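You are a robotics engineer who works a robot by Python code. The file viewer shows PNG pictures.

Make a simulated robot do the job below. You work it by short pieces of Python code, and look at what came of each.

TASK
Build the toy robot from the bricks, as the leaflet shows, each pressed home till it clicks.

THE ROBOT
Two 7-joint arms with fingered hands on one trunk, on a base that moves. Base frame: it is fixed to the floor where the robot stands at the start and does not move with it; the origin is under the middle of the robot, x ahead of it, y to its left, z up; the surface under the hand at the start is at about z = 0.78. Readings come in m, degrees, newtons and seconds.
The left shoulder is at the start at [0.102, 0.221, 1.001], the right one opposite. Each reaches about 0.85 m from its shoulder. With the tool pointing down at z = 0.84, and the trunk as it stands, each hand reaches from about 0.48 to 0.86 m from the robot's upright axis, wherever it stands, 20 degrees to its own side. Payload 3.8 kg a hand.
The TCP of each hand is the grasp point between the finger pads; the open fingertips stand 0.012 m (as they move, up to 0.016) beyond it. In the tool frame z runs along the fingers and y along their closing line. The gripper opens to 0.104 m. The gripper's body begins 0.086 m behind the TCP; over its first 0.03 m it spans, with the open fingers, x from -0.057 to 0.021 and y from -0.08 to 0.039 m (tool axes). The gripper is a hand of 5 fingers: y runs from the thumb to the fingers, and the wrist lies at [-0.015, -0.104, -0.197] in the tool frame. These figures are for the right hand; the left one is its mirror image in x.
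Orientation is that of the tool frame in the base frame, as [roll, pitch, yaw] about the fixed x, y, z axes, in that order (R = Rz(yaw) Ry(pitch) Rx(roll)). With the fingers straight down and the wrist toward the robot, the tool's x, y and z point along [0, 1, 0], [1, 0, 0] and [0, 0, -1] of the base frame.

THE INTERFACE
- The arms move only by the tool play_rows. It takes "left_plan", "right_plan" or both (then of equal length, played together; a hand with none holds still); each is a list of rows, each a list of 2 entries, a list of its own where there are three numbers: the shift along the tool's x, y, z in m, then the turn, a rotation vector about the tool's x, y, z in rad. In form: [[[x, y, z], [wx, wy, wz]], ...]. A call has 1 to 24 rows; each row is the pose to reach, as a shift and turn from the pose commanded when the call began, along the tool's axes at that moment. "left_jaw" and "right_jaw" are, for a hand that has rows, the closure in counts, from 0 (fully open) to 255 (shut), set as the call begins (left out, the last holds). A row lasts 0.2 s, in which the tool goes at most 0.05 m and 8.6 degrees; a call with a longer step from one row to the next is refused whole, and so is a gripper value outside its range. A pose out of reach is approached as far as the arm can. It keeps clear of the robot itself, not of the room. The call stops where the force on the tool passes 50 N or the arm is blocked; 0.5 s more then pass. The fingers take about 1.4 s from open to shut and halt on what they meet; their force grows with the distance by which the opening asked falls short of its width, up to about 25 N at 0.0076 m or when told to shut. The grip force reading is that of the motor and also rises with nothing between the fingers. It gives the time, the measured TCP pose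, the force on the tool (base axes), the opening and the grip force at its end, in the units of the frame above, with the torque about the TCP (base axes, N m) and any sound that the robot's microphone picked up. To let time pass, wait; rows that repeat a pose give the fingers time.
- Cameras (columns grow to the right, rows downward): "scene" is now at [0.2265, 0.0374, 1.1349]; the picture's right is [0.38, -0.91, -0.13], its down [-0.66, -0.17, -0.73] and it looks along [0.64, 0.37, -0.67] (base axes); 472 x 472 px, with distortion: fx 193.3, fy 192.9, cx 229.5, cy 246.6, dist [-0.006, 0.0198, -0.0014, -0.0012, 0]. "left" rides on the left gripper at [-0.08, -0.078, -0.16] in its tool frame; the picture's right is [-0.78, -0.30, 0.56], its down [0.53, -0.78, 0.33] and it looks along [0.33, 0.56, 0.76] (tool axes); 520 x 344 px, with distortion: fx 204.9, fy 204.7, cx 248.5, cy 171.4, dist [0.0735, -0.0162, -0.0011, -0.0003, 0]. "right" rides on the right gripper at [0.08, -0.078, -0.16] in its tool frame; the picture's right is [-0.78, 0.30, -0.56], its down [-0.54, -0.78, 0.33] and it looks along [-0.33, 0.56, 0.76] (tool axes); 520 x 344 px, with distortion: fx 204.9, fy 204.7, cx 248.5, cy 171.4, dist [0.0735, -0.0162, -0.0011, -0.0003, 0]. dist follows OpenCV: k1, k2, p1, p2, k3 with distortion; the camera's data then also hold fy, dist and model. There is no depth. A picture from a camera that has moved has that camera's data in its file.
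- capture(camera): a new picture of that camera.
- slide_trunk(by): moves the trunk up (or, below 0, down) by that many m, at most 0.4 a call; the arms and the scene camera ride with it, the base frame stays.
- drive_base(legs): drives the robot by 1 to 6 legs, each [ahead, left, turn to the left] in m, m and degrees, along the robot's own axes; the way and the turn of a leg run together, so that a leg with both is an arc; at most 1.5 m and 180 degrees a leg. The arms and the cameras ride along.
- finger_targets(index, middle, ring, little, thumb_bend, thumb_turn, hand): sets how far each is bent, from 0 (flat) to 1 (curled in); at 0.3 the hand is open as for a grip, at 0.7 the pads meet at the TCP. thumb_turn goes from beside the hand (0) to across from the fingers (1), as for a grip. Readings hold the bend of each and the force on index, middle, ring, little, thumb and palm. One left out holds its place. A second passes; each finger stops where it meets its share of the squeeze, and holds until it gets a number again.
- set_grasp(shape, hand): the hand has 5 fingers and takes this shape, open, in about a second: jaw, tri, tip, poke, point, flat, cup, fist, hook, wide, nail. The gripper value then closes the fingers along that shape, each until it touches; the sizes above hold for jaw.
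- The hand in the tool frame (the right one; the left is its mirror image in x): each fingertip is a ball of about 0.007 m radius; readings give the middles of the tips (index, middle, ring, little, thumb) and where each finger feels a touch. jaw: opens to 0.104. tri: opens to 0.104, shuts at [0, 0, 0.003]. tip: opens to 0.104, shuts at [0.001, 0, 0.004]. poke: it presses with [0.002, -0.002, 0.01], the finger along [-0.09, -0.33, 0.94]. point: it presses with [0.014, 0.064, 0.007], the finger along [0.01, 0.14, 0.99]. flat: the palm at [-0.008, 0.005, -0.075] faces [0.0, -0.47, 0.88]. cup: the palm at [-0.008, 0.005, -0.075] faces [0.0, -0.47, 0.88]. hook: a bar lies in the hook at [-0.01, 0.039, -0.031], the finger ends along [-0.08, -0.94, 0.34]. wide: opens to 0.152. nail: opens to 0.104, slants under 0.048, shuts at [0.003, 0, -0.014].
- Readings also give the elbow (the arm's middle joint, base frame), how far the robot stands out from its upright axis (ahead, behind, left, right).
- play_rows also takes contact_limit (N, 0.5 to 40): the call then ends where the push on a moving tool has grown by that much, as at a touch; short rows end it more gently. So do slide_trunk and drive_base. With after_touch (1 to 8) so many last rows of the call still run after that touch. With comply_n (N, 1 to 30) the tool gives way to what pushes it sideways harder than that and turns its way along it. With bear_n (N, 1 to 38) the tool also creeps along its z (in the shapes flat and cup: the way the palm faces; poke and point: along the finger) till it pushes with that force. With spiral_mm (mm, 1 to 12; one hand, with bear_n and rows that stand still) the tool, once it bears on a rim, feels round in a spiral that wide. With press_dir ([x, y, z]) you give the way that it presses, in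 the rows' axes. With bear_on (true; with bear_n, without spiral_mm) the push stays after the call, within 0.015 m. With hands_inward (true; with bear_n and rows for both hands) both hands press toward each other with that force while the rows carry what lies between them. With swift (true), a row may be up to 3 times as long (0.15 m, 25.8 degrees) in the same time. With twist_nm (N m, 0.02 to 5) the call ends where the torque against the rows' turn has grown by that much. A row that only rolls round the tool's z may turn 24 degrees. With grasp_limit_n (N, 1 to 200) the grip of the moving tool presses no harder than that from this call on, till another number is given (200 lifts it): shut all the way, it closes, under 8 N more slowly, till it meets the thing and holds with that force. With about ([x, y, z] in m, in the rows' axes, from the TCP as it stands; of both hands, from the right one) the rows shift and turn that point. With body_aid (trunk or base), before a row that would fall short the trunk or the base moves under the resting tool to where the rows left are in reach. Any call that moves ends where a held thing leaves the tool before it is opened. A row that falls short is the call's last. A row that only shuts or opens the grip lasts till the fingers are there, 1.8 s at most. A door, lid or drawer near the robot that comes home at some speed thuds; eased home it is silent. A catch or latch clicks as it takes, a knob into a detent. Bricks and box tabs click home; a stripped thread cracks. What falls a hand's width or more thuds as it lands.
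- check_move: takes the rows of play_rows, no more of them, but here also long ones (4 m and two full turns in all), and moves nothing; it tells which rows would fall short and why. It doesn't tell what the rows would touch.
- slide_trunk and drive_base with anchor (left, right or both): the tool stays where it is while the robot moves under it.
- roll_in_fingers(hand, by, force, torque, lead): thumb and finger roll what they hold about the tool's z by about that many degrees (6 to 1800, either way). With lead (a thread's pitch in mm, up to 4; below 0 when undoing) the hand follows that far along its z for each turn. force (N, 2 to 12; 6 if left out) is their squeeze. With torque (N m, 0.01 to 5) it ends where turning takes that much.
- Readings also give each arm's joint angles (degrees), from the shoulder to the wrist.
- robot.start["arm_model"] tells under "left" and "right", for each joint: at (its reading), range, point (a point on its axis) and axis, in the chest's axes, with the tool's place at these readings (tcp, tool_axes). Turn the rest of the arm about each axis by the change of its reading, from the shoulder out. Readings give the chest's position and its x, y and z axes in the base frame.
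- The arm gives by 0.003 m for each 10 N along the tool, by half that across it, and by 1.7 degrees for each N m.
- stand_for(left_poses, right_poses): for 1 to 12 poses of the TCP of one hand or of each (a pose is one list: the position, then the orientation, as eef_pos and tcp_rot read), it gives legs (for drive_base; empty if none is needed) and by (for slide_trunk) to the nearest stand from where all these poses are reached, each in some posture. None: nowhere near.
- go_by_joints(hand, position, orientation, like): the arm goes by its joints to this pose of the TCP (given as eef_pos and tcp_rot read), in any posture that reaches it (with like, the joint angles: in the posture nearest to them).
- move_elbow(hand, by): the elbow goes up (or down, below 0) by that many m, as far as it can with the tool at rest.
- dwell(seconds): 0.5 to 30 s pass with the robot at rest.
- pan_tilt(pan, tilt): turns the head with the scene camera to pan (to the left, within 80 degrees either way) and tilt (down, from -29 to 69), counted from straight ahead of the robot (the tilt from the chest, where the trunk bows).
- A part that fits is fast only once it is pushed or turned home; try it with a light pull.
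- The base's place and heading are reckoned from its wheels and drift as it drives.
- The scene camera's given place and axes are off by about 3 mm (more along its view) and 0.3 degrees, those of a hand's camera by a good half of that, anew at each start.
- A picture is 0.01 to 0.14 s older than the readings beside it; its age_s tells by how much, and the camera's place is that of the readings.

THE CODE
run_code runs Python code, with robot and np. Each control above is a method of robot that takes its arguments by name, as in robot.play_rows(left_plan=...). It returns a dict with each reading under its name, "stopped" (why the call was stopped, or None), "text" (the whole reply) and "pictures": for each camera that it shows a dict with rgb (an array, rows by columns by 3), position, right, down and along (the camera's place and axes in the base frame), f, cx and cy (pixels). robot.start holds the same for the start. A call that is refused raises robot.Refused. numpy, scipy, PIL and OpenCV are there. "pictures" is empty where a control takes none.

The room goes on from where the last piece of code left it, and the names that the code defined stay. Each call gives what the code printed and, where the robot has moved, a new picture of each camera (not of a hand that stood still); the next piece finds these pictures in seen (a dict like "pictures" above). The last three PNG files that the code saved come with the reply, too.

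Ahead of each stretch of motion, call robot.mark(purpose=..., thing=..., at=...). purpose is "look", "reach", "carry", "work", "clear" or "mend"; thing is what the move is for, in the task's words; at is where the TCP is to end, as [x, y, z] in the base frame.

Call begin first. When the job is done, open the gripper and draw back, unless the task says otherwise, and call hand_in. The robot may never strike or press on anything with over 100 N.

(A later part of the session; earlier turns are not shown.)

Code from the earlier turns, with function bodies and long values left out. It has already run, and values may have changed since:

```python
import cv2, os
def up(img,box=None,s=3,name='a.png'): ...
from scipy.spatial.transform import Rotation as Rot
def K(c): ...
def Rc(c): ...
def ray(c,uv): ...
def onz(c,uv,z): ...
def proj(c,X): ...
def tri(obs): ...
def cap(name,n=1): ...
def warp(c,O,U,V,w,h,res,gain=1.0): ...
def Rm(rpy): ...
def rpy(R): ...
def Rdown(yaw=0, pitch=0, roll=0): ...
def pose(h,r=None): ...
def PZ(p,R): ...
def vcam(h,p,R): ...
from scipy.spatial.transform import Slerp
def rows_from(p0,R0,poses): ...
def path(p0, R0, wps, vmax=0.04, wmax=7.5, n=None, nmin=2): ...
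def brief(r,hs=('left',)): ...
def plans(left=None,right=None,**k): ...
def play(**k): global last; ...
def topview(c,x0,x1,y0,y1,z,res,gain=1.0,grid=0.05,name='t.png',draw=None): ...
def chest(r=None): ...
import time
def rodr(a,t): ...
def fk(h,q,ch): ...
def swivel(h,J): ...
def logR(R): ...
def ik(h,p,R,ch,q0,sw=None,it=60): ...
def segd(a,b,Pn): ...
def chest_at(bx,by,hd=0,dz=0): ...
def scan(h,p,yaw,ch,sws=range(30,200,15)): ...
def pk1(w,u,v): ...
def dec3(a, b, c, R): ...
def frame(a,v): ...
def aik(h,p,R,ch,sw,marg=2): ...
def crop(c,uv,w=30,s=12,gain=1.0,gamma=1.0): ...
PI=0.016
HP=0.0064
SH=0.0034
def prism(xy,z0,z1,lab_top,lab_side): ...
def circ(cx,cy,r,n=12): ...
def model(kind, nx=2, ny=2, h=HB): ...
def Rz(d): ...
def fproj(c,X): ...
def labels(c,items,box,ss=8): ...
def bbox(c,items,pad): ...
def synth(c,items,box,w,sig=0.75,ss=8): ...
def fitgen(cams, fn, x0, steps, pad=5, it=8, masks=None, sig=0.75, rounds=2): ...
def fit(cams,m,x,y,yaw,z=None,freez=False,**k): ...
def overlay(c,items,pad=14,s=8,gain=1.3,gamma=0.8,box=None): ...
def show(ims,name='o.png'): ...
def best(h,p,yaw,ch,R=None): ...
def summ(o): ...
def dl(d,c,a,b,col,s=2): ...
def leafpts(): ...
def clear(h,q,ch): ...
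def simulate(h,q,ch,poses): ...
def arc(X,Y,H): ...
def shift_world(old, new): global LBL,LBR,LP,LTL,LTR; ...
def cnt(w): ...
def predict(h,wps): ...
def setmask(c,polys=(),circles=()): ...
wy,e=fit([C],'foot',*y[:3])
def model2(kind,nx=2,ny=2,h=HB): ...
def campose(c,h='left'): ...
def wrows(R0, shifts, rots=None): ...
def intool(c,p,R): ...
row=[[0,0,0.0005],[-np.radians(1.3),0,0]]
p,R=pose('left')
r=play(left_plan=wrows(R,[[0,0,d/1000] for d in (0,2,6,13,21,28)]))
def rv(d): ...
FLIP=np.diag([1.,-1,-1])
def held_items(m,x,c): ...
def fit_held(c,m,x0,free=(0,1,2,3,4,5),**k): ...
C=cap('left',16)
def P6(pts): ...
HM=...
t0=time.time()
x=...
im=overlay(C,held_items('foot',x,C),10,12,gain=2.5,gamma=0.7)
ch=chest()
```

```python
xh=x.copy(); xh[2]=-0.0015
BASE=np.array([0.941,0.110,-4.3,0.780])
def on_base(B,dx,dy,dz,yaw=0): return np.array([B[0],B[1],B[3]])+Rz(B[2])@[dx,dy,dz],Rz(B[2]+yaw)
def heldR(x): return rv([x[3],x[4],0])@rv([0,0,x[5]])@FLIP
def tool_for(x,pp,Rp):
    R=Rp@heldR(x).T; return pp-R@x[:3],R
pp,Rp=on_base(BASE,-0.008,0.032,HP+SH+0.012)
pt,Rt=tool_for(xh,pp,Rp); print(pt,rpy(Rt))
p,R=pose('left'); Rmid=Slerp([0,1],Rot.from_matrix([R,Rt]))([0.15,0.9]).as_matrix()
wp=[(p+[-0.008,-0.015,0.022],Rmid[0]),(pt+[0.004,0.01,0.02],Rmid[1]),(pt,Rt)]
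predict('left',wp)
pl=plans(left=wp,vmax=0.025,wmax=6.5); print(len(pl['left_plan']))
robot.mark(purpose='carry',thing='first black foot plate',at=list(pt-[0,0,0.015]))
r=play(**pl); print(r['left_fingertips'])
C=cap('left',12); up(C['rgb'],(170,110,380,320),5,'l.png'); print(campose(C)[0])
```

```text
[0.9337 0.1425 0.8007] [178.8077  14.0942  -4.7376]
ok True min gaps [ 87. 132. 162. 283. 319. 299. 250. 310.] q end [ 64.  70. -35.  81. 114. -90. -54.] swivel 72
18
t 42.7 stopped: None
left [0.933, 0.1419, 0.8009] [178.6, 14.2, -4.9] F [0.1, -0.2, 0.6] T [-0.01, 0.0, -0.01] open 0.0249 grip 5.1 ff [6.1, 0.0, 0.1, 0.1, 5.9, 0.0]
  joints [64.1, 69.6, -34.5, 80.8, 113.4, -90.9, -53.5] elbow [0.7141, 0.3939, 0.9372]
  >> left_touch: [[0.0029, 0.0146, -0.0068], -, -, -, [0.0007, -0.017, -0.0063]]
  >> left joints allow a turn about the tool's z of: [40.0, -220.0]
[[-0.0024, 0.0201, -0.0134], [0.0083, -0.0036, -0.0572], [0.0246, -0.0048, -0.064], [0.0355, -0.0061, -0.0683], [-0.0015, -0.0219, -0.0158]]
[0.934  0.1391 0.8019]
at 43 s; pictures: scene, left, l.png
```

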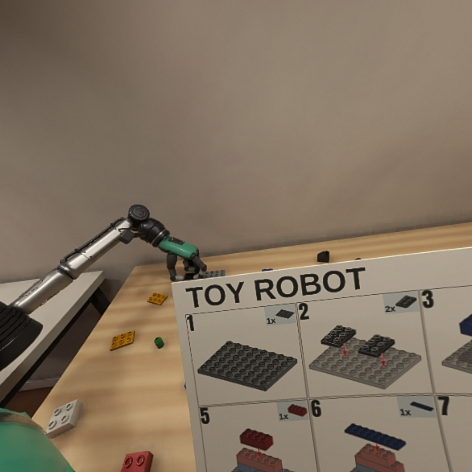

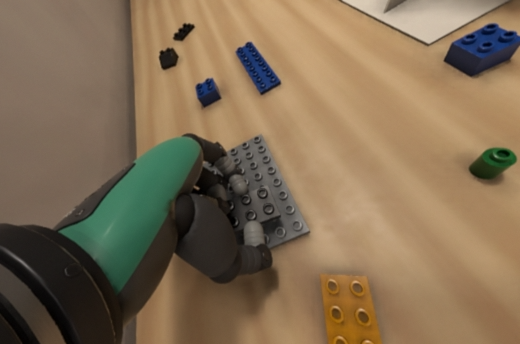

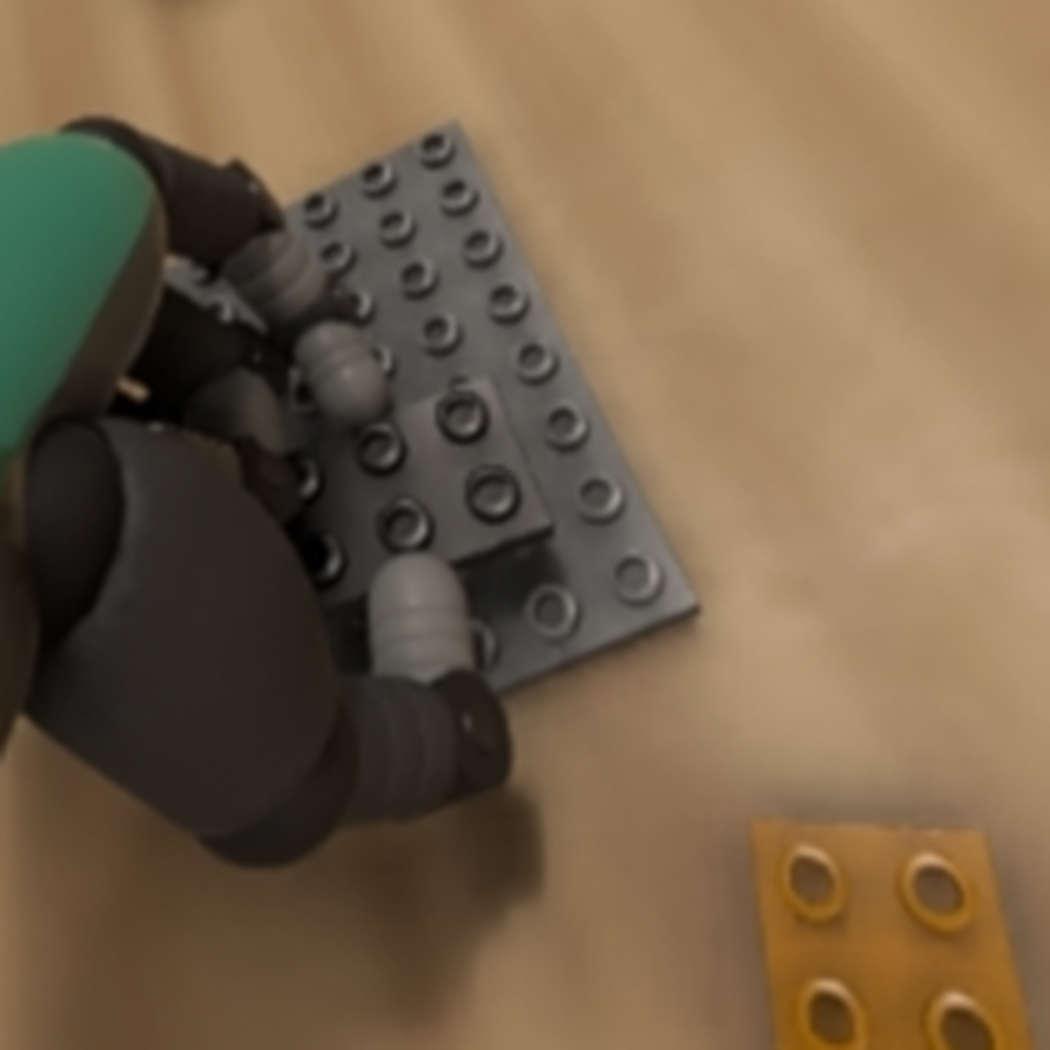

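```python
def P5(pts): return [(170+x/5,110+y/5) for x,y in pts]
HN=[P5([(0,100),(120,100),(200,150),(250,150),(300,220),(330,270),(365,290),(380,340),(398,390),(385,420),(345,432),(305,410),(300,440),(315,480),(298,520),(335,600),(345,660),(362,668),(362,590),(385,552),(420,543),(458,560),(478,620),(482,670),(512,700),(520,790),(350,900),(0,900)])]
setmask(C,HN)
def Bitem(B): return ('base',np.array([B[0],B[1],B[3]]),Rz(B[2]))
def fit_base(c,B0,extra=lambda B,c:[],free=(0,1,2,3),**k):
    B0=np.array(B0,float); free=list(free); st=np.array([3e-4,3e-4,.3,3e-4])
    def full(v): B=B0.copy(); B[free]=v; return B
    v,e=fitgen([c],lambda v,c:[Bitem(full(v))]+extra(full(v),c),B0[free],st[free],**k); return full(v),e
def fit_held2(c,m,x0,under,free=(0,1,2,3,4,5),**k):
    x0=np.array(x0,float); free=list(free); st=np.array([3e-4,3e-4,3e-4,1,1,.7])
    def full(v): x=x0.copy(); x[free]=v; return x
    w=cv2.dilate((labels(c,held_items(m,x0,c),(0,0,520,344),1)>0).astype(np.uint8),np.ones((9,9),np.uint8))*c['mask']
    v,e=fitgen([c],lambda v,c:under+held_items(m,full(v),c),x0[free],st[free],masks=[w],**k); return full(v),e
B,e=fit_base(C,BASE+[0,0,0,0.002],lambda B,c:held_items('foot',x,c)); print(B,e)
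x2,e=fit_held2(C,'foot',x,[Bitem(B)]); print(x2,e)
B,e=fit_base(C,B,lambda B,c:held_items('foot',x2,c)); print(B,e)
def relerr(c,m,x,B,tgt):
    _,ph,Rh=held_items(m,x,c)[0]; pt,Rt=on_base(B,*tgt); return Rz(-B[2])@(ph-pt)*1000,np.degrees(Rot.from_matrix(Rt.T@Rh).as_rotvec())
print(relerr(C,'foot',x,B,(-.008,.032,HP)),relerr(C,'foot',x2,B,(-.008,.032,HP)))
print('yellow',fit([C],'foot',*wy,z=0.782,freez=True))
show([overlay(C,[Bitem(B)]+held_items('foot',x2,C),box=(215,128,318,255),s=9,gain=1.6)])
```

```text
[ 0.9412  0.1078 -4.5102  0.7822] 12.681014163222113
[-0.0006 -0.0035 -0.0057  6.2122 18.9421 -0.7863] 12.036990977015094
[ 0.9412  0.1078 -4.5102  0.7822] 11.995808036758497
(array([-0.0584, -1.2359, 13.7568]), array([-0.1016,  0.0465,  0.0117])) (array([-0.831 ,  2.2348, 18.9263]), array([ 4.8424, -4.8588, -0.0576]))
yellow (array([ 0.905 ,  0.2343, 64.0085,  0.7833]), np.float64(9.237258433698338))
at 43 s; pictures: o.png
```

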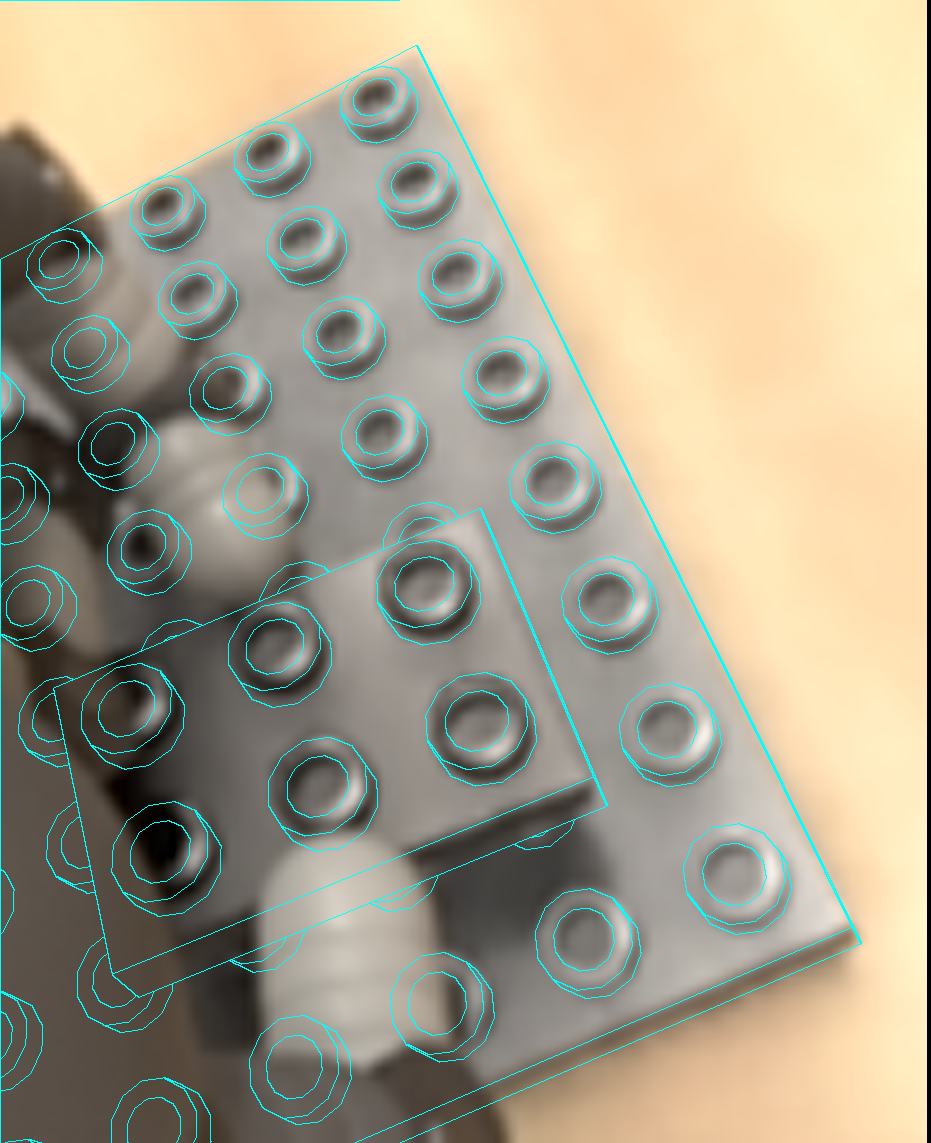

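```python
print(fit_held2(C,'foot',[0.001,-0.001,-0.0025,1,14,-.3],[Bitem(B)],free=(0,1,5)))
x3=fit_held2(C,'foot',[0.001,-0.001,-0.0025,1,14,-.3],[Bitem(B)],free=(0,1,5))[0]; er=relerr(C,'foot',x3,B,(-.008,.032,HP)); print(er)
p,R=campose(C); lat=-Rz(B[2])@[er[0][0],er[0][1],0]/1000
robot.mark(purpose='work',thing='first black foot plate',at=[0.933,0.142,0.786])
sh=[lat*min(1,d/6)+[0,0,-d/1000] for d in (3,6,9,10.5,11.5,12.3,13,13.7,14.4,15.1,15.8,16.5,17.2,18)]
r=play(left_plan=wrows(R,sh),contact_limit=2.5); print(r['left_fingertips'])
C=cap('left',12); up(C['rgb'],(190,130,340,300),6,'l.png'); print(campose(C)[0])
```

```text
(array([-0.0004, -0.0023, -0.0025,  1.    , 14.    , -0.2355]), np.float64(12.128714362906065))
(array([-1.3821,  0.9346, 15.7497]), array([-0.2678,  0.1425, -0.0234]))
t 45.5 stopped: stopped in row 12 (left hand): the force on the tool changed by as much as was asked; the commanded pose now lies on the row's line, as far along as the tool got
left [0.9349, 0.1416, 0.7873] [178.7, 14.1, -4.8] F [-0.5, -0.4, 1.4] T [0.0, 0.02, 0.0] open 0.0265 grip 5.0 ff [6.3, 0.1, 0.0, 0.0, 5.8, 0.1]
  joints [62.9, 68.8, -34.7, 79.8, 112.7, -89.9, -54.8] elbow [0.714, 0.3939, 0.9347]
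  >> left_touch: [[0.0016, 0.0144, -0.0074], -, -, -, [0.0008, -0.0167, -0.0083]]
  >> left joints allow a turn about the tool's z of: [40.0, -230.0]
  >> stopped in row 12 (left hand): the force on the tool changed by as much as was asked; the commanded pose now lies on the row's line, as far along as the tool got
[[-0.0029, 0.0187, -0.0139], [0.0083, -0.0036, -0.0572], [0.0246, -0.0048, -0.064], [0.0355, -0.0061, -0.0683], [-0.0024, -0.0228, -0.015]]
[0.9358 0.14   0.7881]
at 46 s; pictures: scene, left, l.png
```

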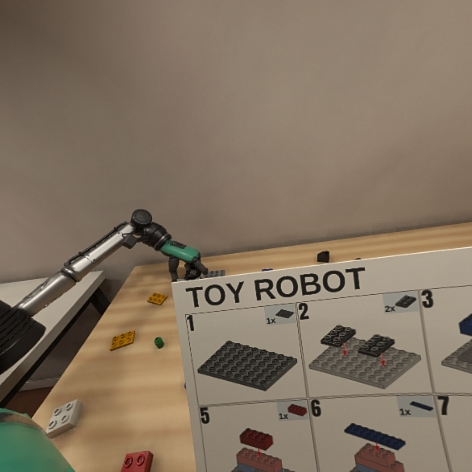

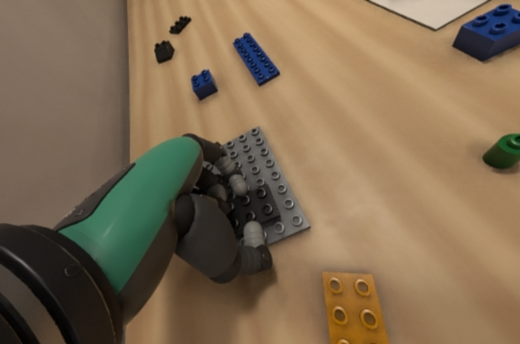

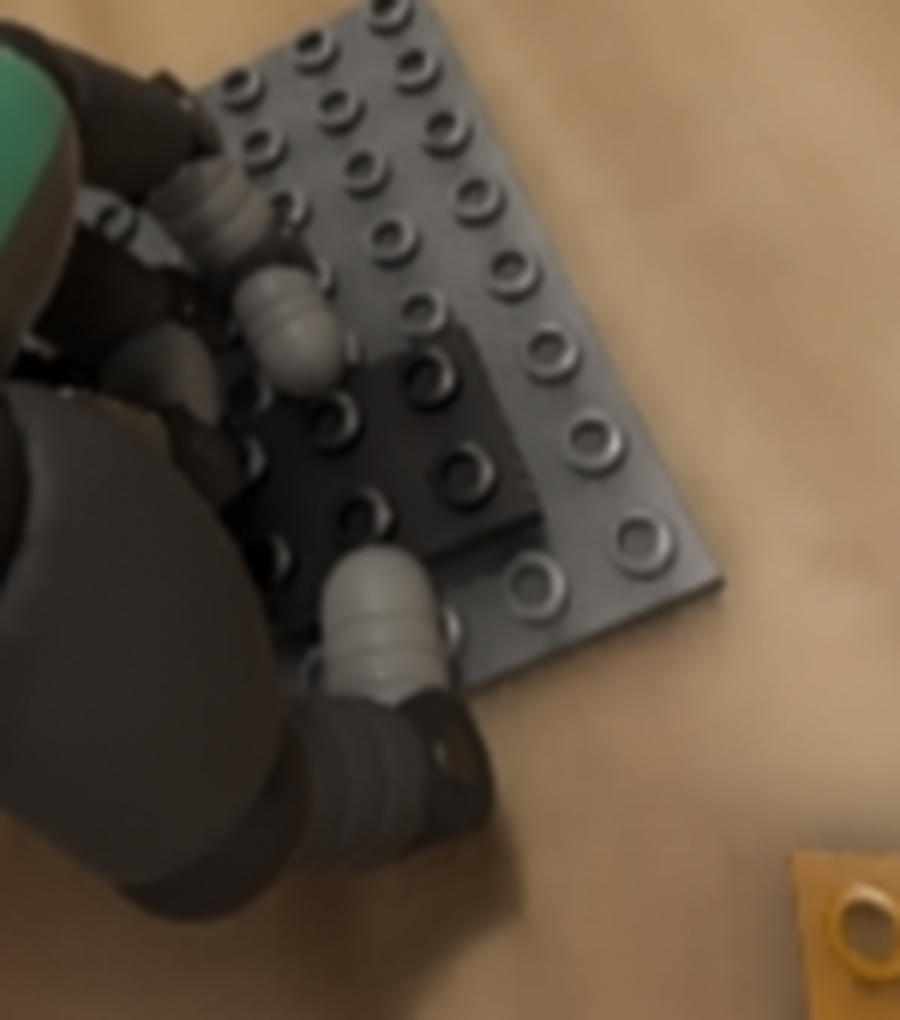

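```python
setmask(C,HN)
def fit_on(c,m,B,tgt,under,d0=(0,0,0,0),free=(0,1,3),tilt=False,**k):
    # offset d (dx,dy,dz,dyaw[,rx,ry]) of part m from its target on the base
    d0=np.r_[np.array(d0,float),np.zeros(6-len(d0))]; free=list(free); st=np.array([3e-4,3e-4,3e-4,.7,1,1]); tgt=np.r_[tgt,0][:4]
    def full(v): d=d0.copy(); d[free]=v; return d
    def it(d):
        p,R=on_base(B,*(tgt+d[:4])); return [(m,p,R@rv([d[4],d[5],0]))]
    w=cv2.dilate((labels(c,it(d0),(0,0,c['rgb'].shape[1],c['rgb'].shape[0]),1)>0).astype(np.uint8),np.ones((9,9),np.uint8))*c.get('mask',1.0)
    v,e=fitgen([c],lambda v,c:under+it(full(v)),d0[free],st[free],masks=[w],**k); return full(v),e,it(full(v))
T1=(-.008,.032,HP)
B,e=fit_base(C,B,lambda B,c:held_items('foot',x3,c)); print(B,e)
for dz in (SH,0.0017,0):
    d,e,it=fit_on(C,'foot',B,T1,[Bitem(B)],(0,0,dz,0)); print(d*[1000,1000,1000,1,1,1],e)
d,e,it=fit_on(C,'foot',B,T1,[Bitem(B)],(0,0,SH,0))
print(fit_on(C,'foot',B,T1,[Bitem(B)],d,free=range(6))[:2])
show([overlay(C,[Bitem(B)]+it,box=(215,150,318,255),s=10,gain=1.9)])
```

```text
[ 0.941   0.1093 -4.2831  0.7824] 10.802654693565511
[ 2.335   0.2126  3.4    -2.3396  0.      0.    ] 8.786258408604725
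[ 2.4213 -0.7336  1.7    -2.6452  0.      0.    ] 9.091764146618816
[ 0.8407 -0.0844  0.     -1.1132  0.      0.    ] 9.900016364663651
(array([ 0.0011,  0.0038,  0.0101, -1.3094,  2.9123, -0.3883]), np.float64(8.462375183756356))
at 46 s; pictures: o.png
```

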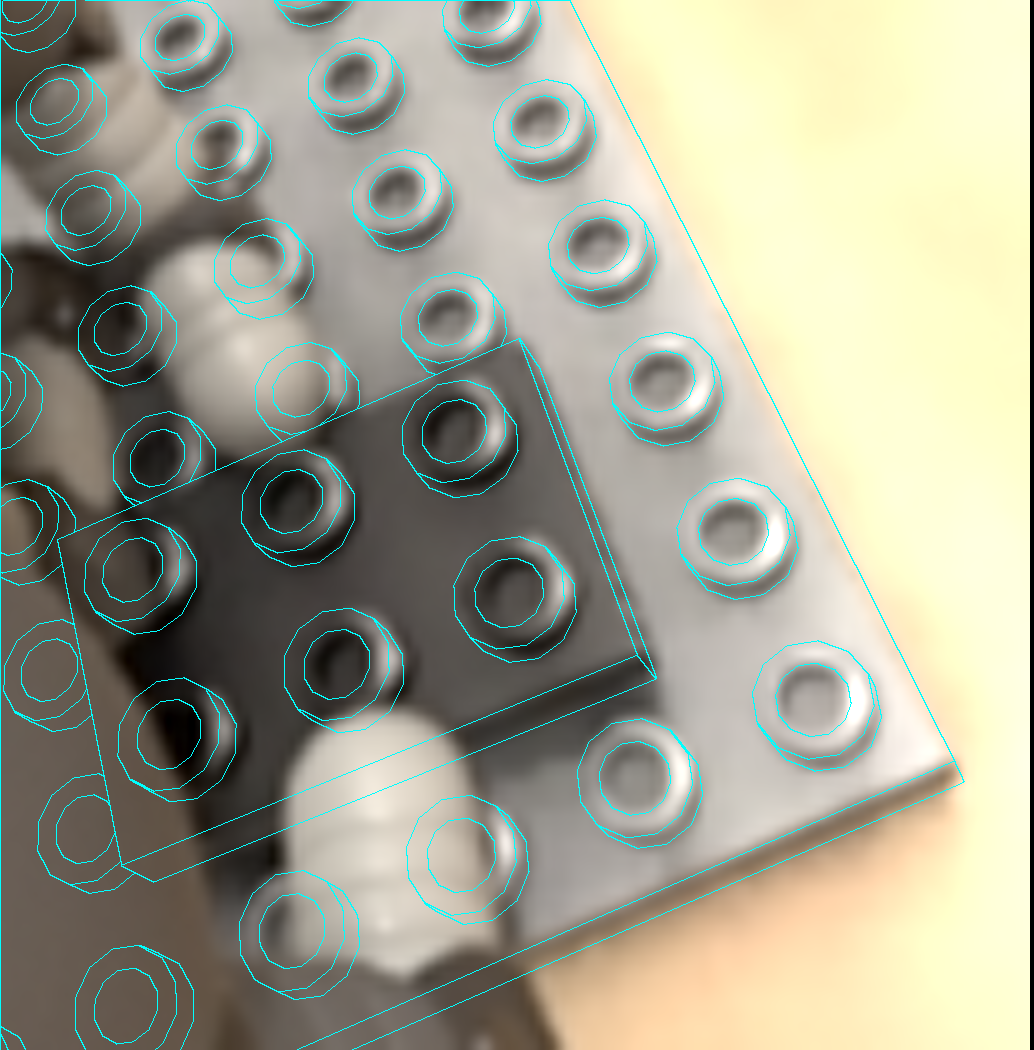

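```python
def rect(c,B,cx,cy,z,hw,hh=None,res=2e-4):
    # view from above in the base plate's axes: up = +x, left = +y
    hh=hh or hw; R=Rz(B[2]); O=np.array([B[0],B[1],B[3]])+R@[cx+hh,cy+hw,z]
    u,v=np.meshgrid((np.arange(int(round(2*hw/res)))+.5)*res,(np.arange(int(round(2*hh/res)))+.5)*res)
    X=O+u[...,None]*(R@[0,-1,0])+v[...,None]*(R@[-1,0,0]); uv=fproj(c,X.reshape(-1,3)).reshape(u.shape+(2,)).astype(np.float32)
    return cv2.remap(c.get('f32',c['rgb'].astype(np.float32)),uv[...,0],uv[...,1],cv2.INTER_CUBIC)
def gridview(c,B,z,x0,x1,y0,y1,res=1e-4,gain=1.9,gamma=0.8):
    im=rect(c,B,(x0+x1)/2,(y0+y1)/2,z,(y1-y0)/2,(x1-x0)/2,res); im=np.clip(255*(np.clip(im,0,255)*gain/255)**gamma,0,255).astype(np.uint8)
    for i in range(-1,7):
        for j in range(8):
            x,y=(2.5-i)*PI,(3.5-j)*PI; u,v=int((y1-y)/res),int((x1-x)/res)
            cv2.circle(im,(u,v),int(0.0048/res),(0,255,255),1); cv2.drawMarker(im,(u,v),(0,255,255),cv2.MARKER_CROSS,8,1)
    return im
show([gridview(C,B,HP+SH,-.05,.016,.0,.068),gridview(C,B,2*HP+2*SH,-.05,.016,.0,.068)])
def hp(im,res=2e-4):
    g=np.log(np.clip(im.sum(2),5,None)); return (g-cv2.GaussianBlur(g,(0,0),0.002/res)).astype(np.float32)
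def stud(i,j): return (2.5-i)*PI,(3.5-j)*PI
def ncc(c,B,ref,zref,tg,ztg,c2=None,B2=None,rad=0.0052,srch=0.004):
    res=2e-4; T=hp(rect(c2 or c,B if B2 is None else B2,*stud(*ref),zref,0.012)); n=T.shape[0]; k=int(rad/res); T=T[n//2-k:n//2+k,n//2-k:n//2+k]
    yy,xx=np.mgrid[-k:k,-k:k]+.5; M=(xx**2+yy**2<k*k).astype(np.float32)
    I=hp(rect(c,B,*stud(*tg),ztg,0.016)); n=I.shape[0]; s=int(srch/res); I=I[n//2-k-s:n//2+k+s,n//2-k-s:n//2+k+s]
    m=cv2.matchTemplate(I,T,cv2.TM_CCOEFF_NORMED,mask=M); v,u=np.unravel_index(np.nanargmax(m),m.shape)
    return np.array([-(v-s)*res*1000,-(u-s)*res*1000,m[v,u]])
for ref in ((4,3),(5,2),(5,1),(4,0)):
    print(ref,[ncc(C,B,ref,HP+SH,t,2*HP+2*SH).round(2).tolist() for t in ((4,1),(4,2),(3,1),(3,2))],'base',[ncc(C,B,ref,HP+SH,t,HP+SH).round(2).tolist() for t in ((5,0),(5,3),(4,4))])
```

```text
(4, 3) [[2.0, 0.4, 0.83], [1.8, 0.2, 0.84], [2.0, 0.0, 0.67], [1.8, 0.0, 0.85]] base [[0.0, -0.6, 0.89], [0.0, -0.2, 0.95], [0.0, 0.0, 0.94]]
(5, 2) [[1.8, 0.6, 0.82], [1.6, 0.4, 0.79], [1.8, 0.2, 0.62], [1.6, 0.2, 0.79]] base [[0.0, -0.4, 0.94], [0.0, 0.0, 0.95], [0.0, 0.2, 0.91]]
(5, 1) [[1.8, 0.6, 0.81], [1.6, 0.4, 0.76], [1.8, 0.2, 0.64], [1.6, 0.2, 0.77]] base [[0.0, -0.2, 0.96], [0.0, 0.0, 0.89], [0.2, 0.2, 0.91]]
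(4, 0) [[2.0, 0.8, 0.76], [1.8, 0.6, 0.66], [2.0, 0.4, 0.66], [1.8, 0.4, 0.72]] base [[0.2, -0.2, 0.87], [0.2, 0.0, 0.72], [0.4, 0.2, 0.79]]
at 46 s; pictures: o.png
```

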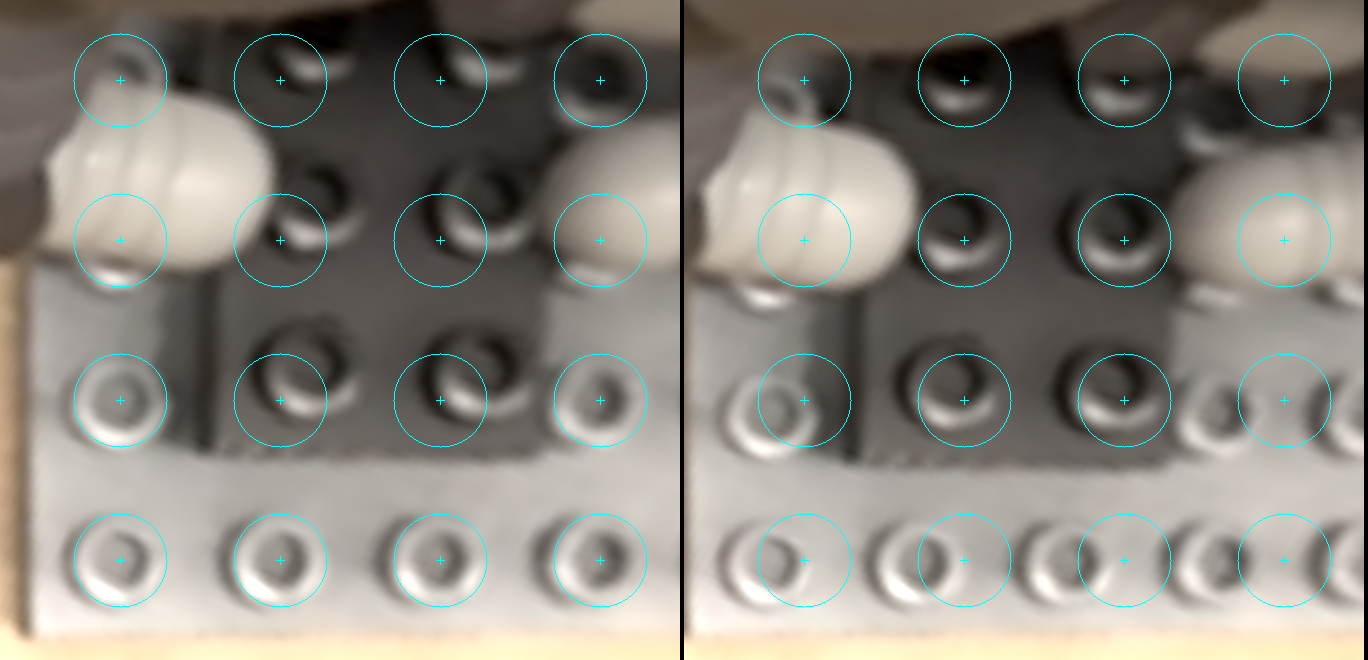

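```python
p,R=campose(C); lat=-Rz(B[2])@[0.0017,0.0002,0]
sh=[[0,0,0.001],lat+[0,0,0.001]]+[lat+[0,0,-d/1000] for d in (-0.3,0.4,1.1,1.8,2.5,3.2,3.9,4.6,5.3)]
r=play(left_plan=wrows(R,sh),contact_limit=3); print(r['left_fingertips'])
C=cap('left',12); setmask(C,HN); print(campose(C)[0])
B,e=fit_base(C,B,lambda B,c:held_items('foot',x3,c)); print(B,e)
for ref in ((4,3),(5,2)):
    print(ref,[ncc(C,B,ref,HP+SH,t,2*HP+2*SH).round(2).tolist() for t in ((4,1),(4,2),(3,1),(3,2))])
show([gridview(C,B,HP+SH,-.05,.016,.0,.068),gridview(C,B,2*HP+2*SH,-.05,.016,.0,.068)])
```

```text
t 47.5 stopped: stopped in row 7 (left hand): the force on the tool changed by as much as was asked; the commanded pose now lies on the row's line, as far along as the tool got
left [0.9343, 0.1416, 0.7863] [178.7, 14.1, -4.7] F [1.0, -0.6, 0.3] T [0.07, 0.0, 0.02] open 0.0264 grip 5.3 ff [6.0, 0.1, 0.0, 0.0, 6.2, 0.0]
  joints [62.5, 69.1, -34.6, 80.3, 112.9, -89.6, -54.7] elbow [0.7157, 0.3935, 0.9335]
  >> left_touch: [[0.0006, 0.0138, -0.0083], -, -, -, [0.0009, -0.0167, -0.0081]]
  >> left joints allow a turn about the tool's z of: [40.0, -230.0]
  >> stopped in row 7 (left hand): the force on the tool changed by as much as was asked; the commanded pose now lies on the row's line, as far along as the tool got
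[[-0.0029, 0.0187, -0.0139], [0.0083, -0.0036, -0.0572], [0.0246, -0.0048, -0.064], [0.0355, -0.0061, -0.0683], [-0.0024, -0.0228, -0.015]]
[0.9342 0.1395 0.7878]
[ 0.9408  0.1092 -4.7298  0.7825] 10.897316329700402
(4, 3) [[-0.2, 0.0, 0.84], [0.0, 0.0, 0.9], [-0.4, 0.0, 0.73], [0.0, 0.0, 0.88]]
(5, 2) [[-0.2, 0.2, 0.76], [-0.2, 0.0, 0.81], [-0.4, 0.2, 0.58], [0.0, 0.2, 0.8]]
at 48 s; pictures: scene, o.png
```

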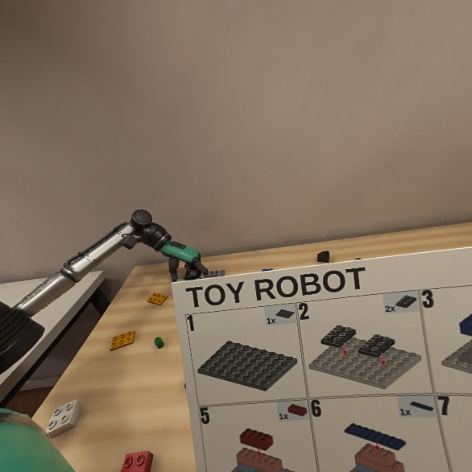

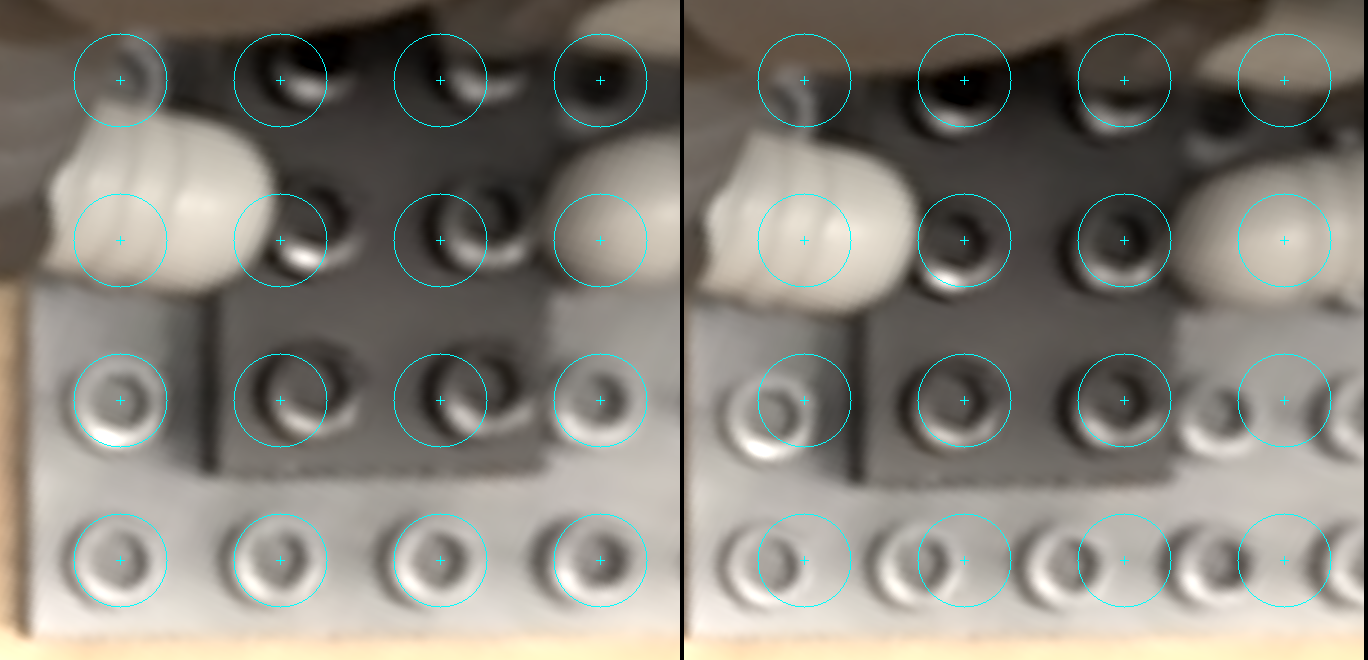

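```python
p,R=campose(C); dn=(R.T@[0,0,-1]).tolist()
Z0=[[0,0,0],[0,0,0]]
r=play(left_plan=[Z0]*4,bear_n=14,press_dir=dn,grasp_limit_n=12); print(r['left_fingertips'])
C=cap('left',12); setmask(C,HN); print(campose(C)[0])
B,e=fit_base(C,B,lambda B,c:held_items('foot',x3,c)); print(B,e)
for ref in ((4,3),(5,2)):
    print(ref,[ncc(C,B,ref,HP+SH,t,2*HP+SH).round(2).tolist() for t in ((4,1),(4,2),(3,1),(3,2))])
show([gridview(C,B,HP+SH,-.05,.016,.0,.068),gridview(C,B,2*HP+SH,-.05,.016,.0,.068)])
up(C['rgb'],(190,130,340,300),6,'l.png')
```

```text
t 48.5 stopped: None
left [0.9342, 0.1395, 0.785] [178.5, 13.9, -4.8] F [-0.6, 2.6, 12.0] T [0.04, -0.04, -0.01] open 0.0264 grip 12.1 ff [15.1, 0.1, 0.0, 0.0, 17.8, 0.0]
  joints [62.0, 69.1, -34.4, 80.2, 112.9, -89.2, -55.2] elbow [0.7155, 0.3949, 0.9339]
  >> left_mean force: [0.19, 1.66, 9.74]
  >> left_touch: [[0.0017, 0.0143, -0.0085], -, -, -, [0.0015, -0.0168, -0.0078]]
  >> right_mean force: [0.16, 0.27, -0.31]
  >> left joints allow a turn about the tool's z of: [40.0, -230.0]
[[-0.002, 0.0199, -0.0136], [0.0076, -0.0036, -0.0582], [0.025, -0.0029, -0.0654], [0.0376, -0.0068, -0.0686], [-0.0024, -0.0228, -0.015]]
[0.9335 0.1397 0.7859]
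[ 0.9403  0.1095 -4.7843  0.7825] 10.670543190222116
(4, 3) [[0.4, -1.2, 0.83], [0.8, -1.6, 0.84], [0.6, -1.0, 0.63], [0.6, -1.2, 0.83]]
(5, 2) [[0.4, -1.0, 0.78], [0.6, -1.4, 0.79], [0.4, -0.6, 0.52], [0.6, -1.0, 0.77]]
at 49 s; pictures: scene, o.png, l.png
```

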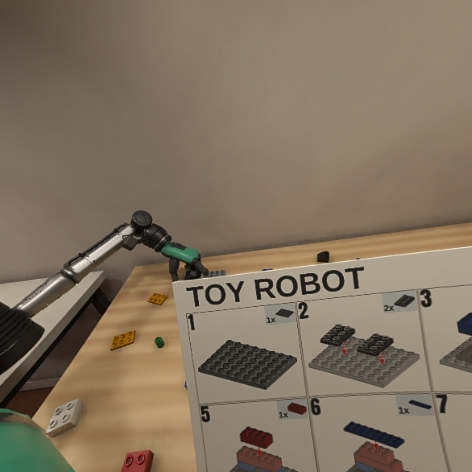

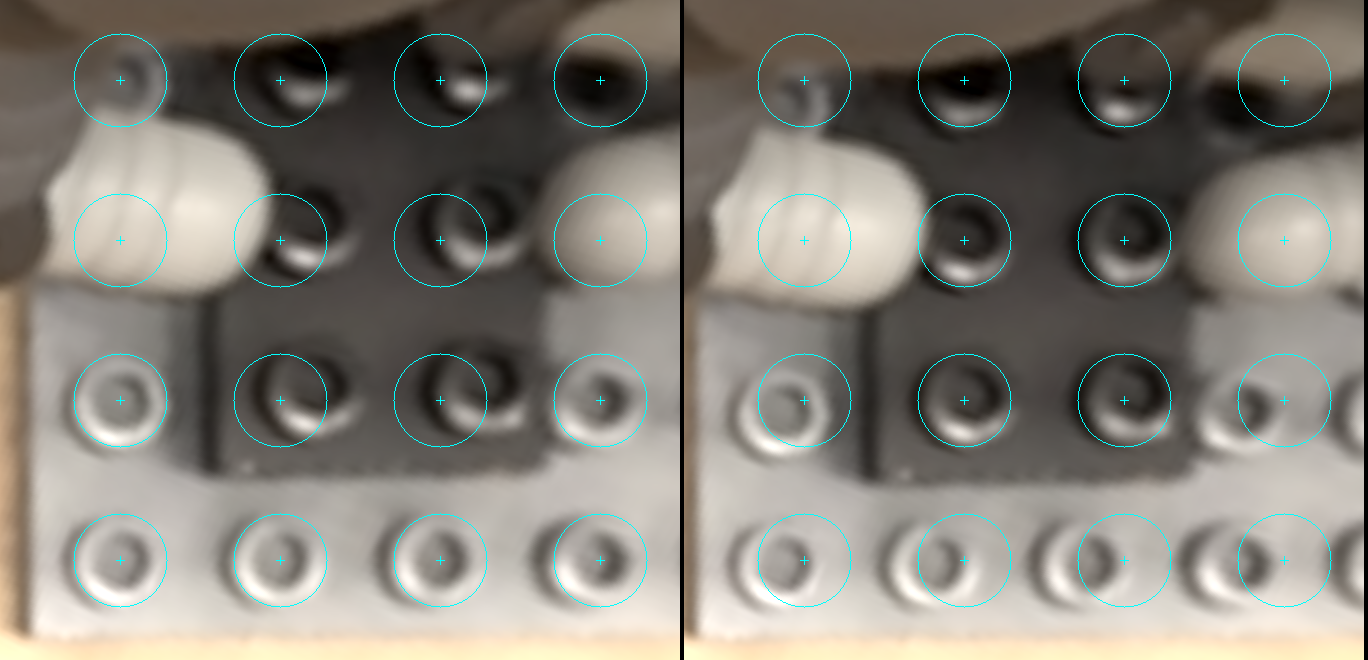

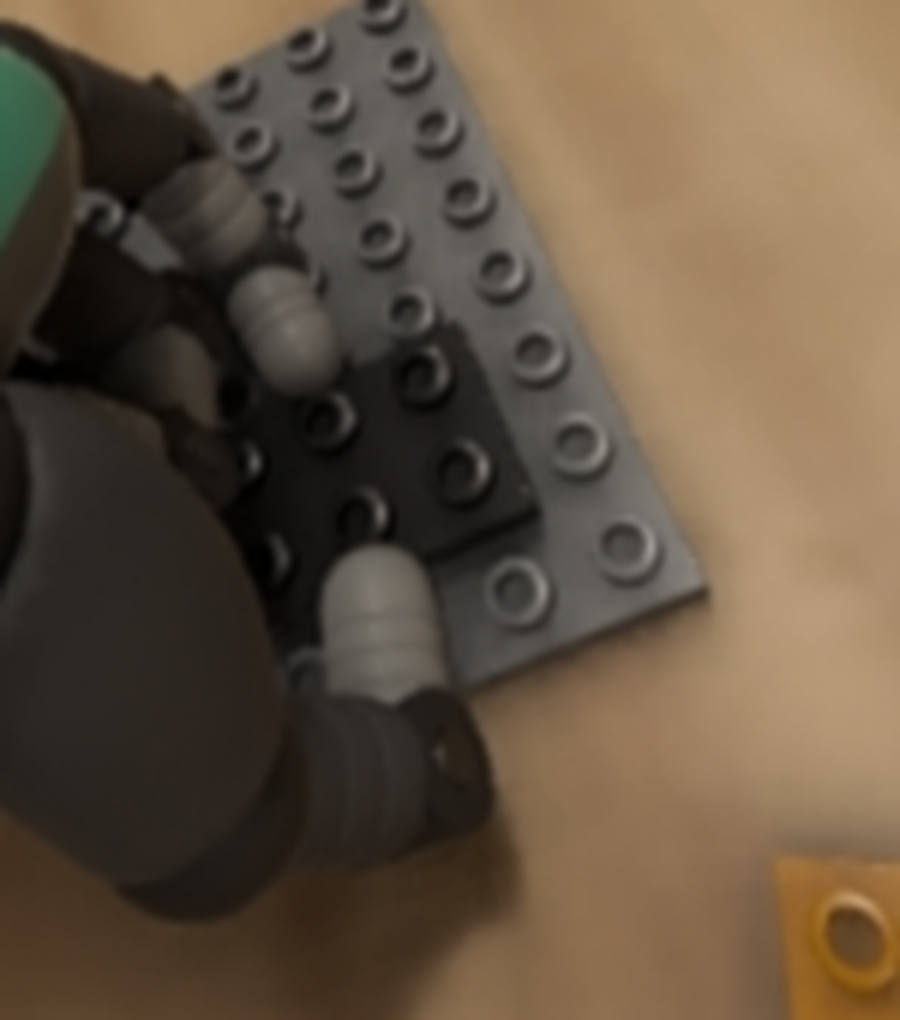

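```python
r=play(left_plan=[Z0]*6,bear_n=26,press_dir=dn,grasp_limit_n=18); print(r['left_fingertips'])
C=cap('left',12); setmask(C,HN); print(campose(C)[0])
B,e=fit_base(C,B,lambda B,c:held_items('foot',x3,c)); print(B,e)
for ref in ((4,3),(5,2)):
    print(ref,[ncc(C,B,ref,HP+SH,t,2*HP+SH).round(2).tolist() for t in ((4,1),(4,2),(3,1),(3,2))])
show([gridview(C,B,HP+SH,-.05,.016,.0,.068),gridview(C,B,2*HP+SH,-.05,.016,.0,.068)])
```

```text
t 49.9 stopped: None
left [0.935, 0.1422, 0.783] [178.8, 13.6, -4.7] F [2.5, 4.6, 26.6] T [0.22, -0.05, -0.12] open 0.0279 grip 18.0 ff [21.9, 0.0, 0.0, 0.0, 37.6, 0.0]
  joints [62.0, 68.8, -34.5, 79.8, 112.3, -89.1, -55.5] elbow [0.7179, 0.3941, 0.9322]
  >> left_mean force: [2.02, 3.49, 22.18]
  >> left_touch: [[-0.0008, 0.0163, -0.0091], -, -, -, [0.0002, -0.0192, -0.0098]]
  >> right_mean force: [-0.01, -0.06, 0.21]
  >> left joints allow a turn about the tool's z of: [40.0, -230.0]
[[-0.0036, 0.0203, -0.0145], [0.0076, -0.0036, -0.0582], [0.0253, -0.0033, -0.0658], [0.0368, -0.0053, -0.0712], [-0.004, -0.0224, -0.0158]]
[0.9359 0.1415 0.7851]
[ 0.9411  0.1104 -4.8586  0.7834] 10.572508745744514
(4, 3) [[0.4, -1.8, 0.9], [0.6, -1.6, 0.92], [0.6, -1.4, 0.76], [0.4, -1.2, 0.89]]
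(5, 2) [[0.6, -1.4, 0.86], [0.6, -1.4, 0.86], [0.6, -1.2, 0.7], [0.4, -1.0, 0.83]]
at 50 s; pictures: scene, o.png
```

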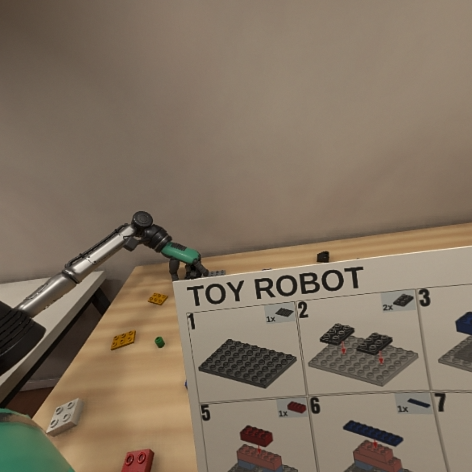

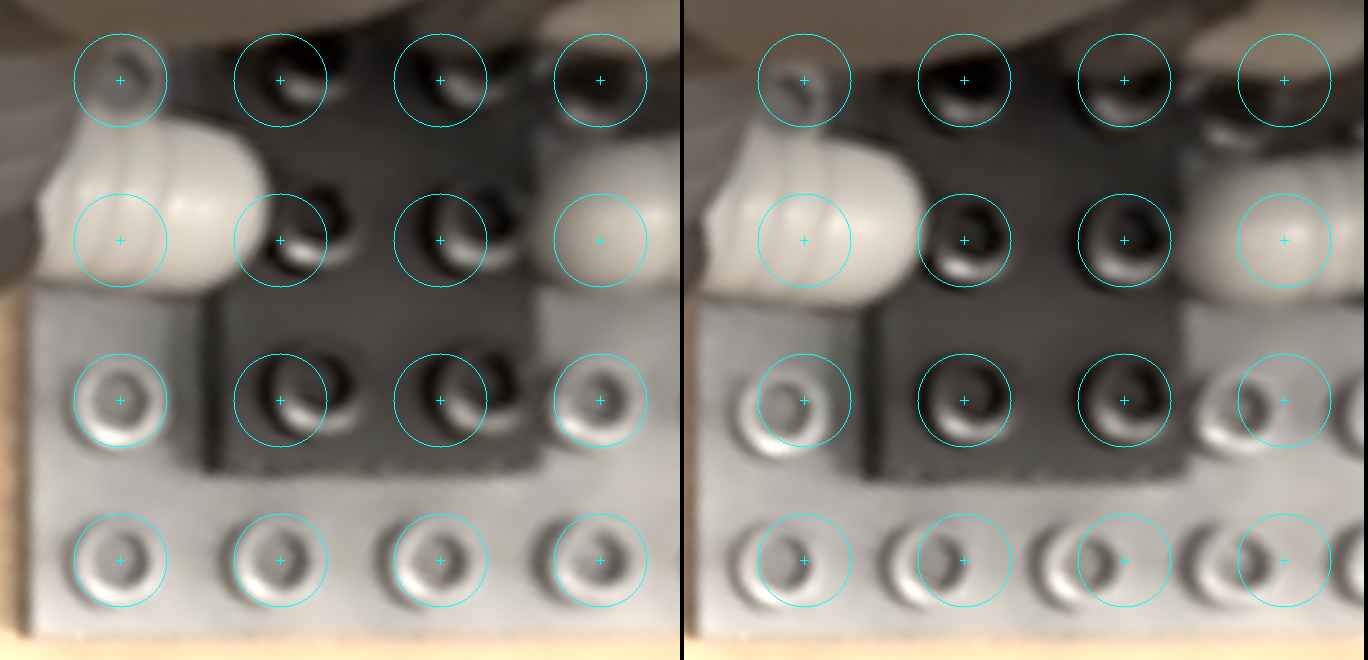

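```python
last=robot.dwell(seconds=0.5); brief(last); print(last['left_fingertips'])
```

```text
t 50.4 stopped: None
left [0.935, 0.1422, 0.783] [178.8, 13.6, -4.7] F [1.8, 4.9, 26.2] T [0.31, -0.04, -0.11] open 0.0279 grip 18.1 ff [21.9, 0.1, 0.1, 0.0, 37.8, 0.0]
  joints [62.0, 68.8, -34.5, 79.8, 112.3, -89.1, -55.5] elbow [0.7179, 0.3941, 0.9322]
  >> left_mean force: [2.16, 5.0, 25.64]
  >> left_touch: [[-0.0005, 0.0166, -0.0087], -, -, -, [-0.0004, -0.019, -0.0094]]
  >> right_mean force: [0.03, 0.31, 0.09]
[[-0.0036, 0.0203, -0.0145], [0.0076, -0.0036, -0.0582], [0.0253, -0.0033, -0.0658], [0.0368, -0.0053, -0.0712], [-0.004, -0.0224, -0.0158]]
at 50 s; pictures: scene
```

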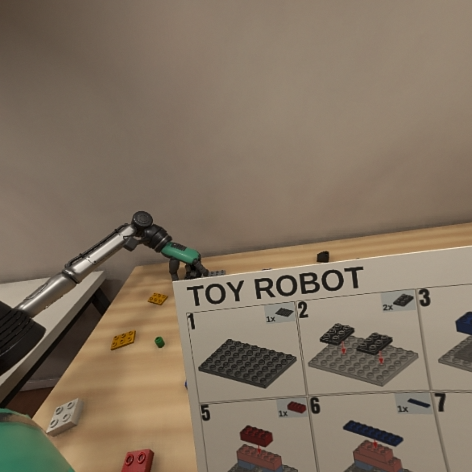

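```python
r=play(left_plan=[Z0]*4,bear_n=2,press_dir=dn,grasp_limit_n=5); print(r['left_fingertips'])
C=cap('left',8); setmask(C,HN); print(campose(C)[0])
B,e=fit_base(C,B,lambda B,c:held_items('foot',x3,c)); print(B,e)
for ref in ((4,3),(5,2)):
    print(ref,[ncc(C,B,ref,HP+SH,t,2*HP+2*SH).round(2).tolist() for t in ((4,1),(4,2),(3,1),(3,2))])
```

```text
t 51.6 stopped: None
left [0.933, 0.1418, 0.7846] [178.7, 14.2, -4.8] F [-1.2, -0.3, 1.2] T [0.03, 0.0, -0.07] open 0.0263 grip 4.8 ff [6.3, 0.0, 0.0, 0.1, 6.9, 0.1]
  joints [61.9, 69.1, -34.2, 80.4, 112.7, -89.5, -54.9] elbow [0.7156, 0.3924, 0.9338]
  >> left_mean force: [0.36, 1.92, 7.98]
  >> left_touch: [[0.0007, 0.0158, -0.0072], -, -, -, [0.0011, -0.0175, -0.0081]]
  >> right_mean force: [0.28, -0.19, -0.07]
  >> left joints allow a turn about the tool's z of: [40.0, -230.0]
[[-0.0021, 0.0209, -0.0133], [0.0076, -0.0036, -0.0582], [0.0244, -0.0041, -0.0651], [0.0359, -0.0058, -0.0701], [-0.0031, -0.0222, -0.0152]]
[0.9337 0.1414 0.7864]
[ 0.9403  0.1102 -4.2815  0.7834] 11.025638839639928
(4, 3) [[0.0, -0.2, 0.86], [0.2, 0.2, 0.84], [-0.2, 0.2, 0.66], [-0.4, 0.8, 0.85]]
(5, 2) [[0.0, 0.2, 0.85], [0.0, 0.6, 0.85], [-0.4, 0.6, 0.67], [-0.4, 1.0, 0.81]]
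at 52 s; pictures: scene
```

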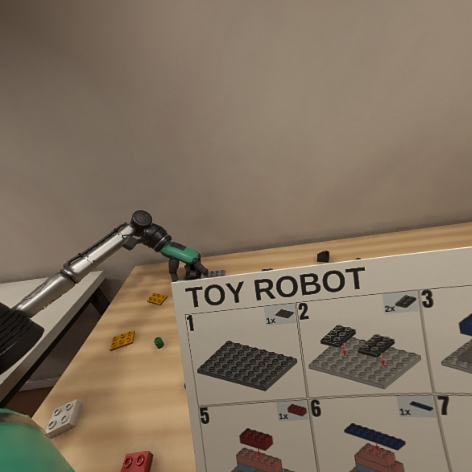

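```python
p,R=campose(C); R0=Rdown(-94.5,1.0); Rs=Slerp([0,1],Rot.from_matrix([R,R0]))
tipc=np.array([-0.002,0,-0.007]); c0=p+R@tipc
ps=[(c0+[0,0,h/1000]-Rs(f).as_matrix()@tipc,Rs(f).as_matrix()) for h,f in ((0.2,0),(1.0,0),(5,0.15),(11,0.55),(15,0.9),(16,1))]
robot.mark(purpose='work',thing='first black foot plate',at=[0.935,0.142,0.79])
r=play(left_plan=rows_from(p,R,ps),left_jaw=cnt(0.040)); print(r['left_fingertips'])
C=cap('left',10); print(campose(C)[0])
HO=[P5([(0,100),(120,100),(230,140),(300,220),(345,290),(380,345),(380,385),(345,398),(305,380),(300,440),(325,470),(305,520),(335,600),(350,660),(372,668),(372,610),(395,585),(430,580),(465,600),(482,660),(490,710),(522,740),(530,830),(350,900),(0,900)])]
setmask(C,HO)
fo=lambda B,c:[('foot',*on_base(B,-.008,.032,HP+SH))]
B,e=fit_base(C,B,fo); print(B,e)
for ref in ((4,3),(5,2)):
    print(ref,[ncc(C,B,ref,HP+SH,t,2*HP+2*SH).round(2).tolist() for t in ((4,1),(4,2),(3,1),(3,2))])
show([gridview(C,B,HP+SH,-.05,.03,.0,.068),gridview(C,B,2*HP+2*SH,-.05,.03,.0,.068)])
up(C['rgb'],(190,130,340,300),6,'l.png')
```

```text
t 54.1 stopped: None
left [0.935, 0.1405, 0.798] [179.0, 0.0, -4.2] F [0.1, 0.1, -0.5] T [0.01, -0.04, -0.02] open 0.0418 grip 0.1 ff [0.0, 0.0, 0.1, 0.0, 0.0, 0.1]
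  joints [53.7, 80.2, -30.3, 94.5, 114.1, -74.0, -58.0] elbow [0.6863, 0.4307, 0.962]
  >> left joints allow a turn about the tool's z of: [130.0, -140.0]
[[-0.0007, 0.0275, -0.0141], [0.0083, -0.004, -0.0475], [0.0249, -0.0065, -0.0567], [0.0369, -0.0086, -0.0619], [-0.0018, -0.0285, -0.015]]
[0.9362 0.1401 0.8003]
[ 0.9402  0.11   -4.2276  0.7844] 10.432682001213998
(4, 3) [[-0.2, 0.0, 0.89], [-0.4, 0.4, 0.88], [-0.8, 0.4, 0.8], [-1.0, 1.0, 0.84]]
(5, 2) [[-0.4, 0.2, 0.91], [-0.6, 0.6, 0.88], [-0.8, 0.6, 0.88], [-1.0, 1.2, 0.88]]
at 54 s; pictures: scene, left, o.png, l.png
```

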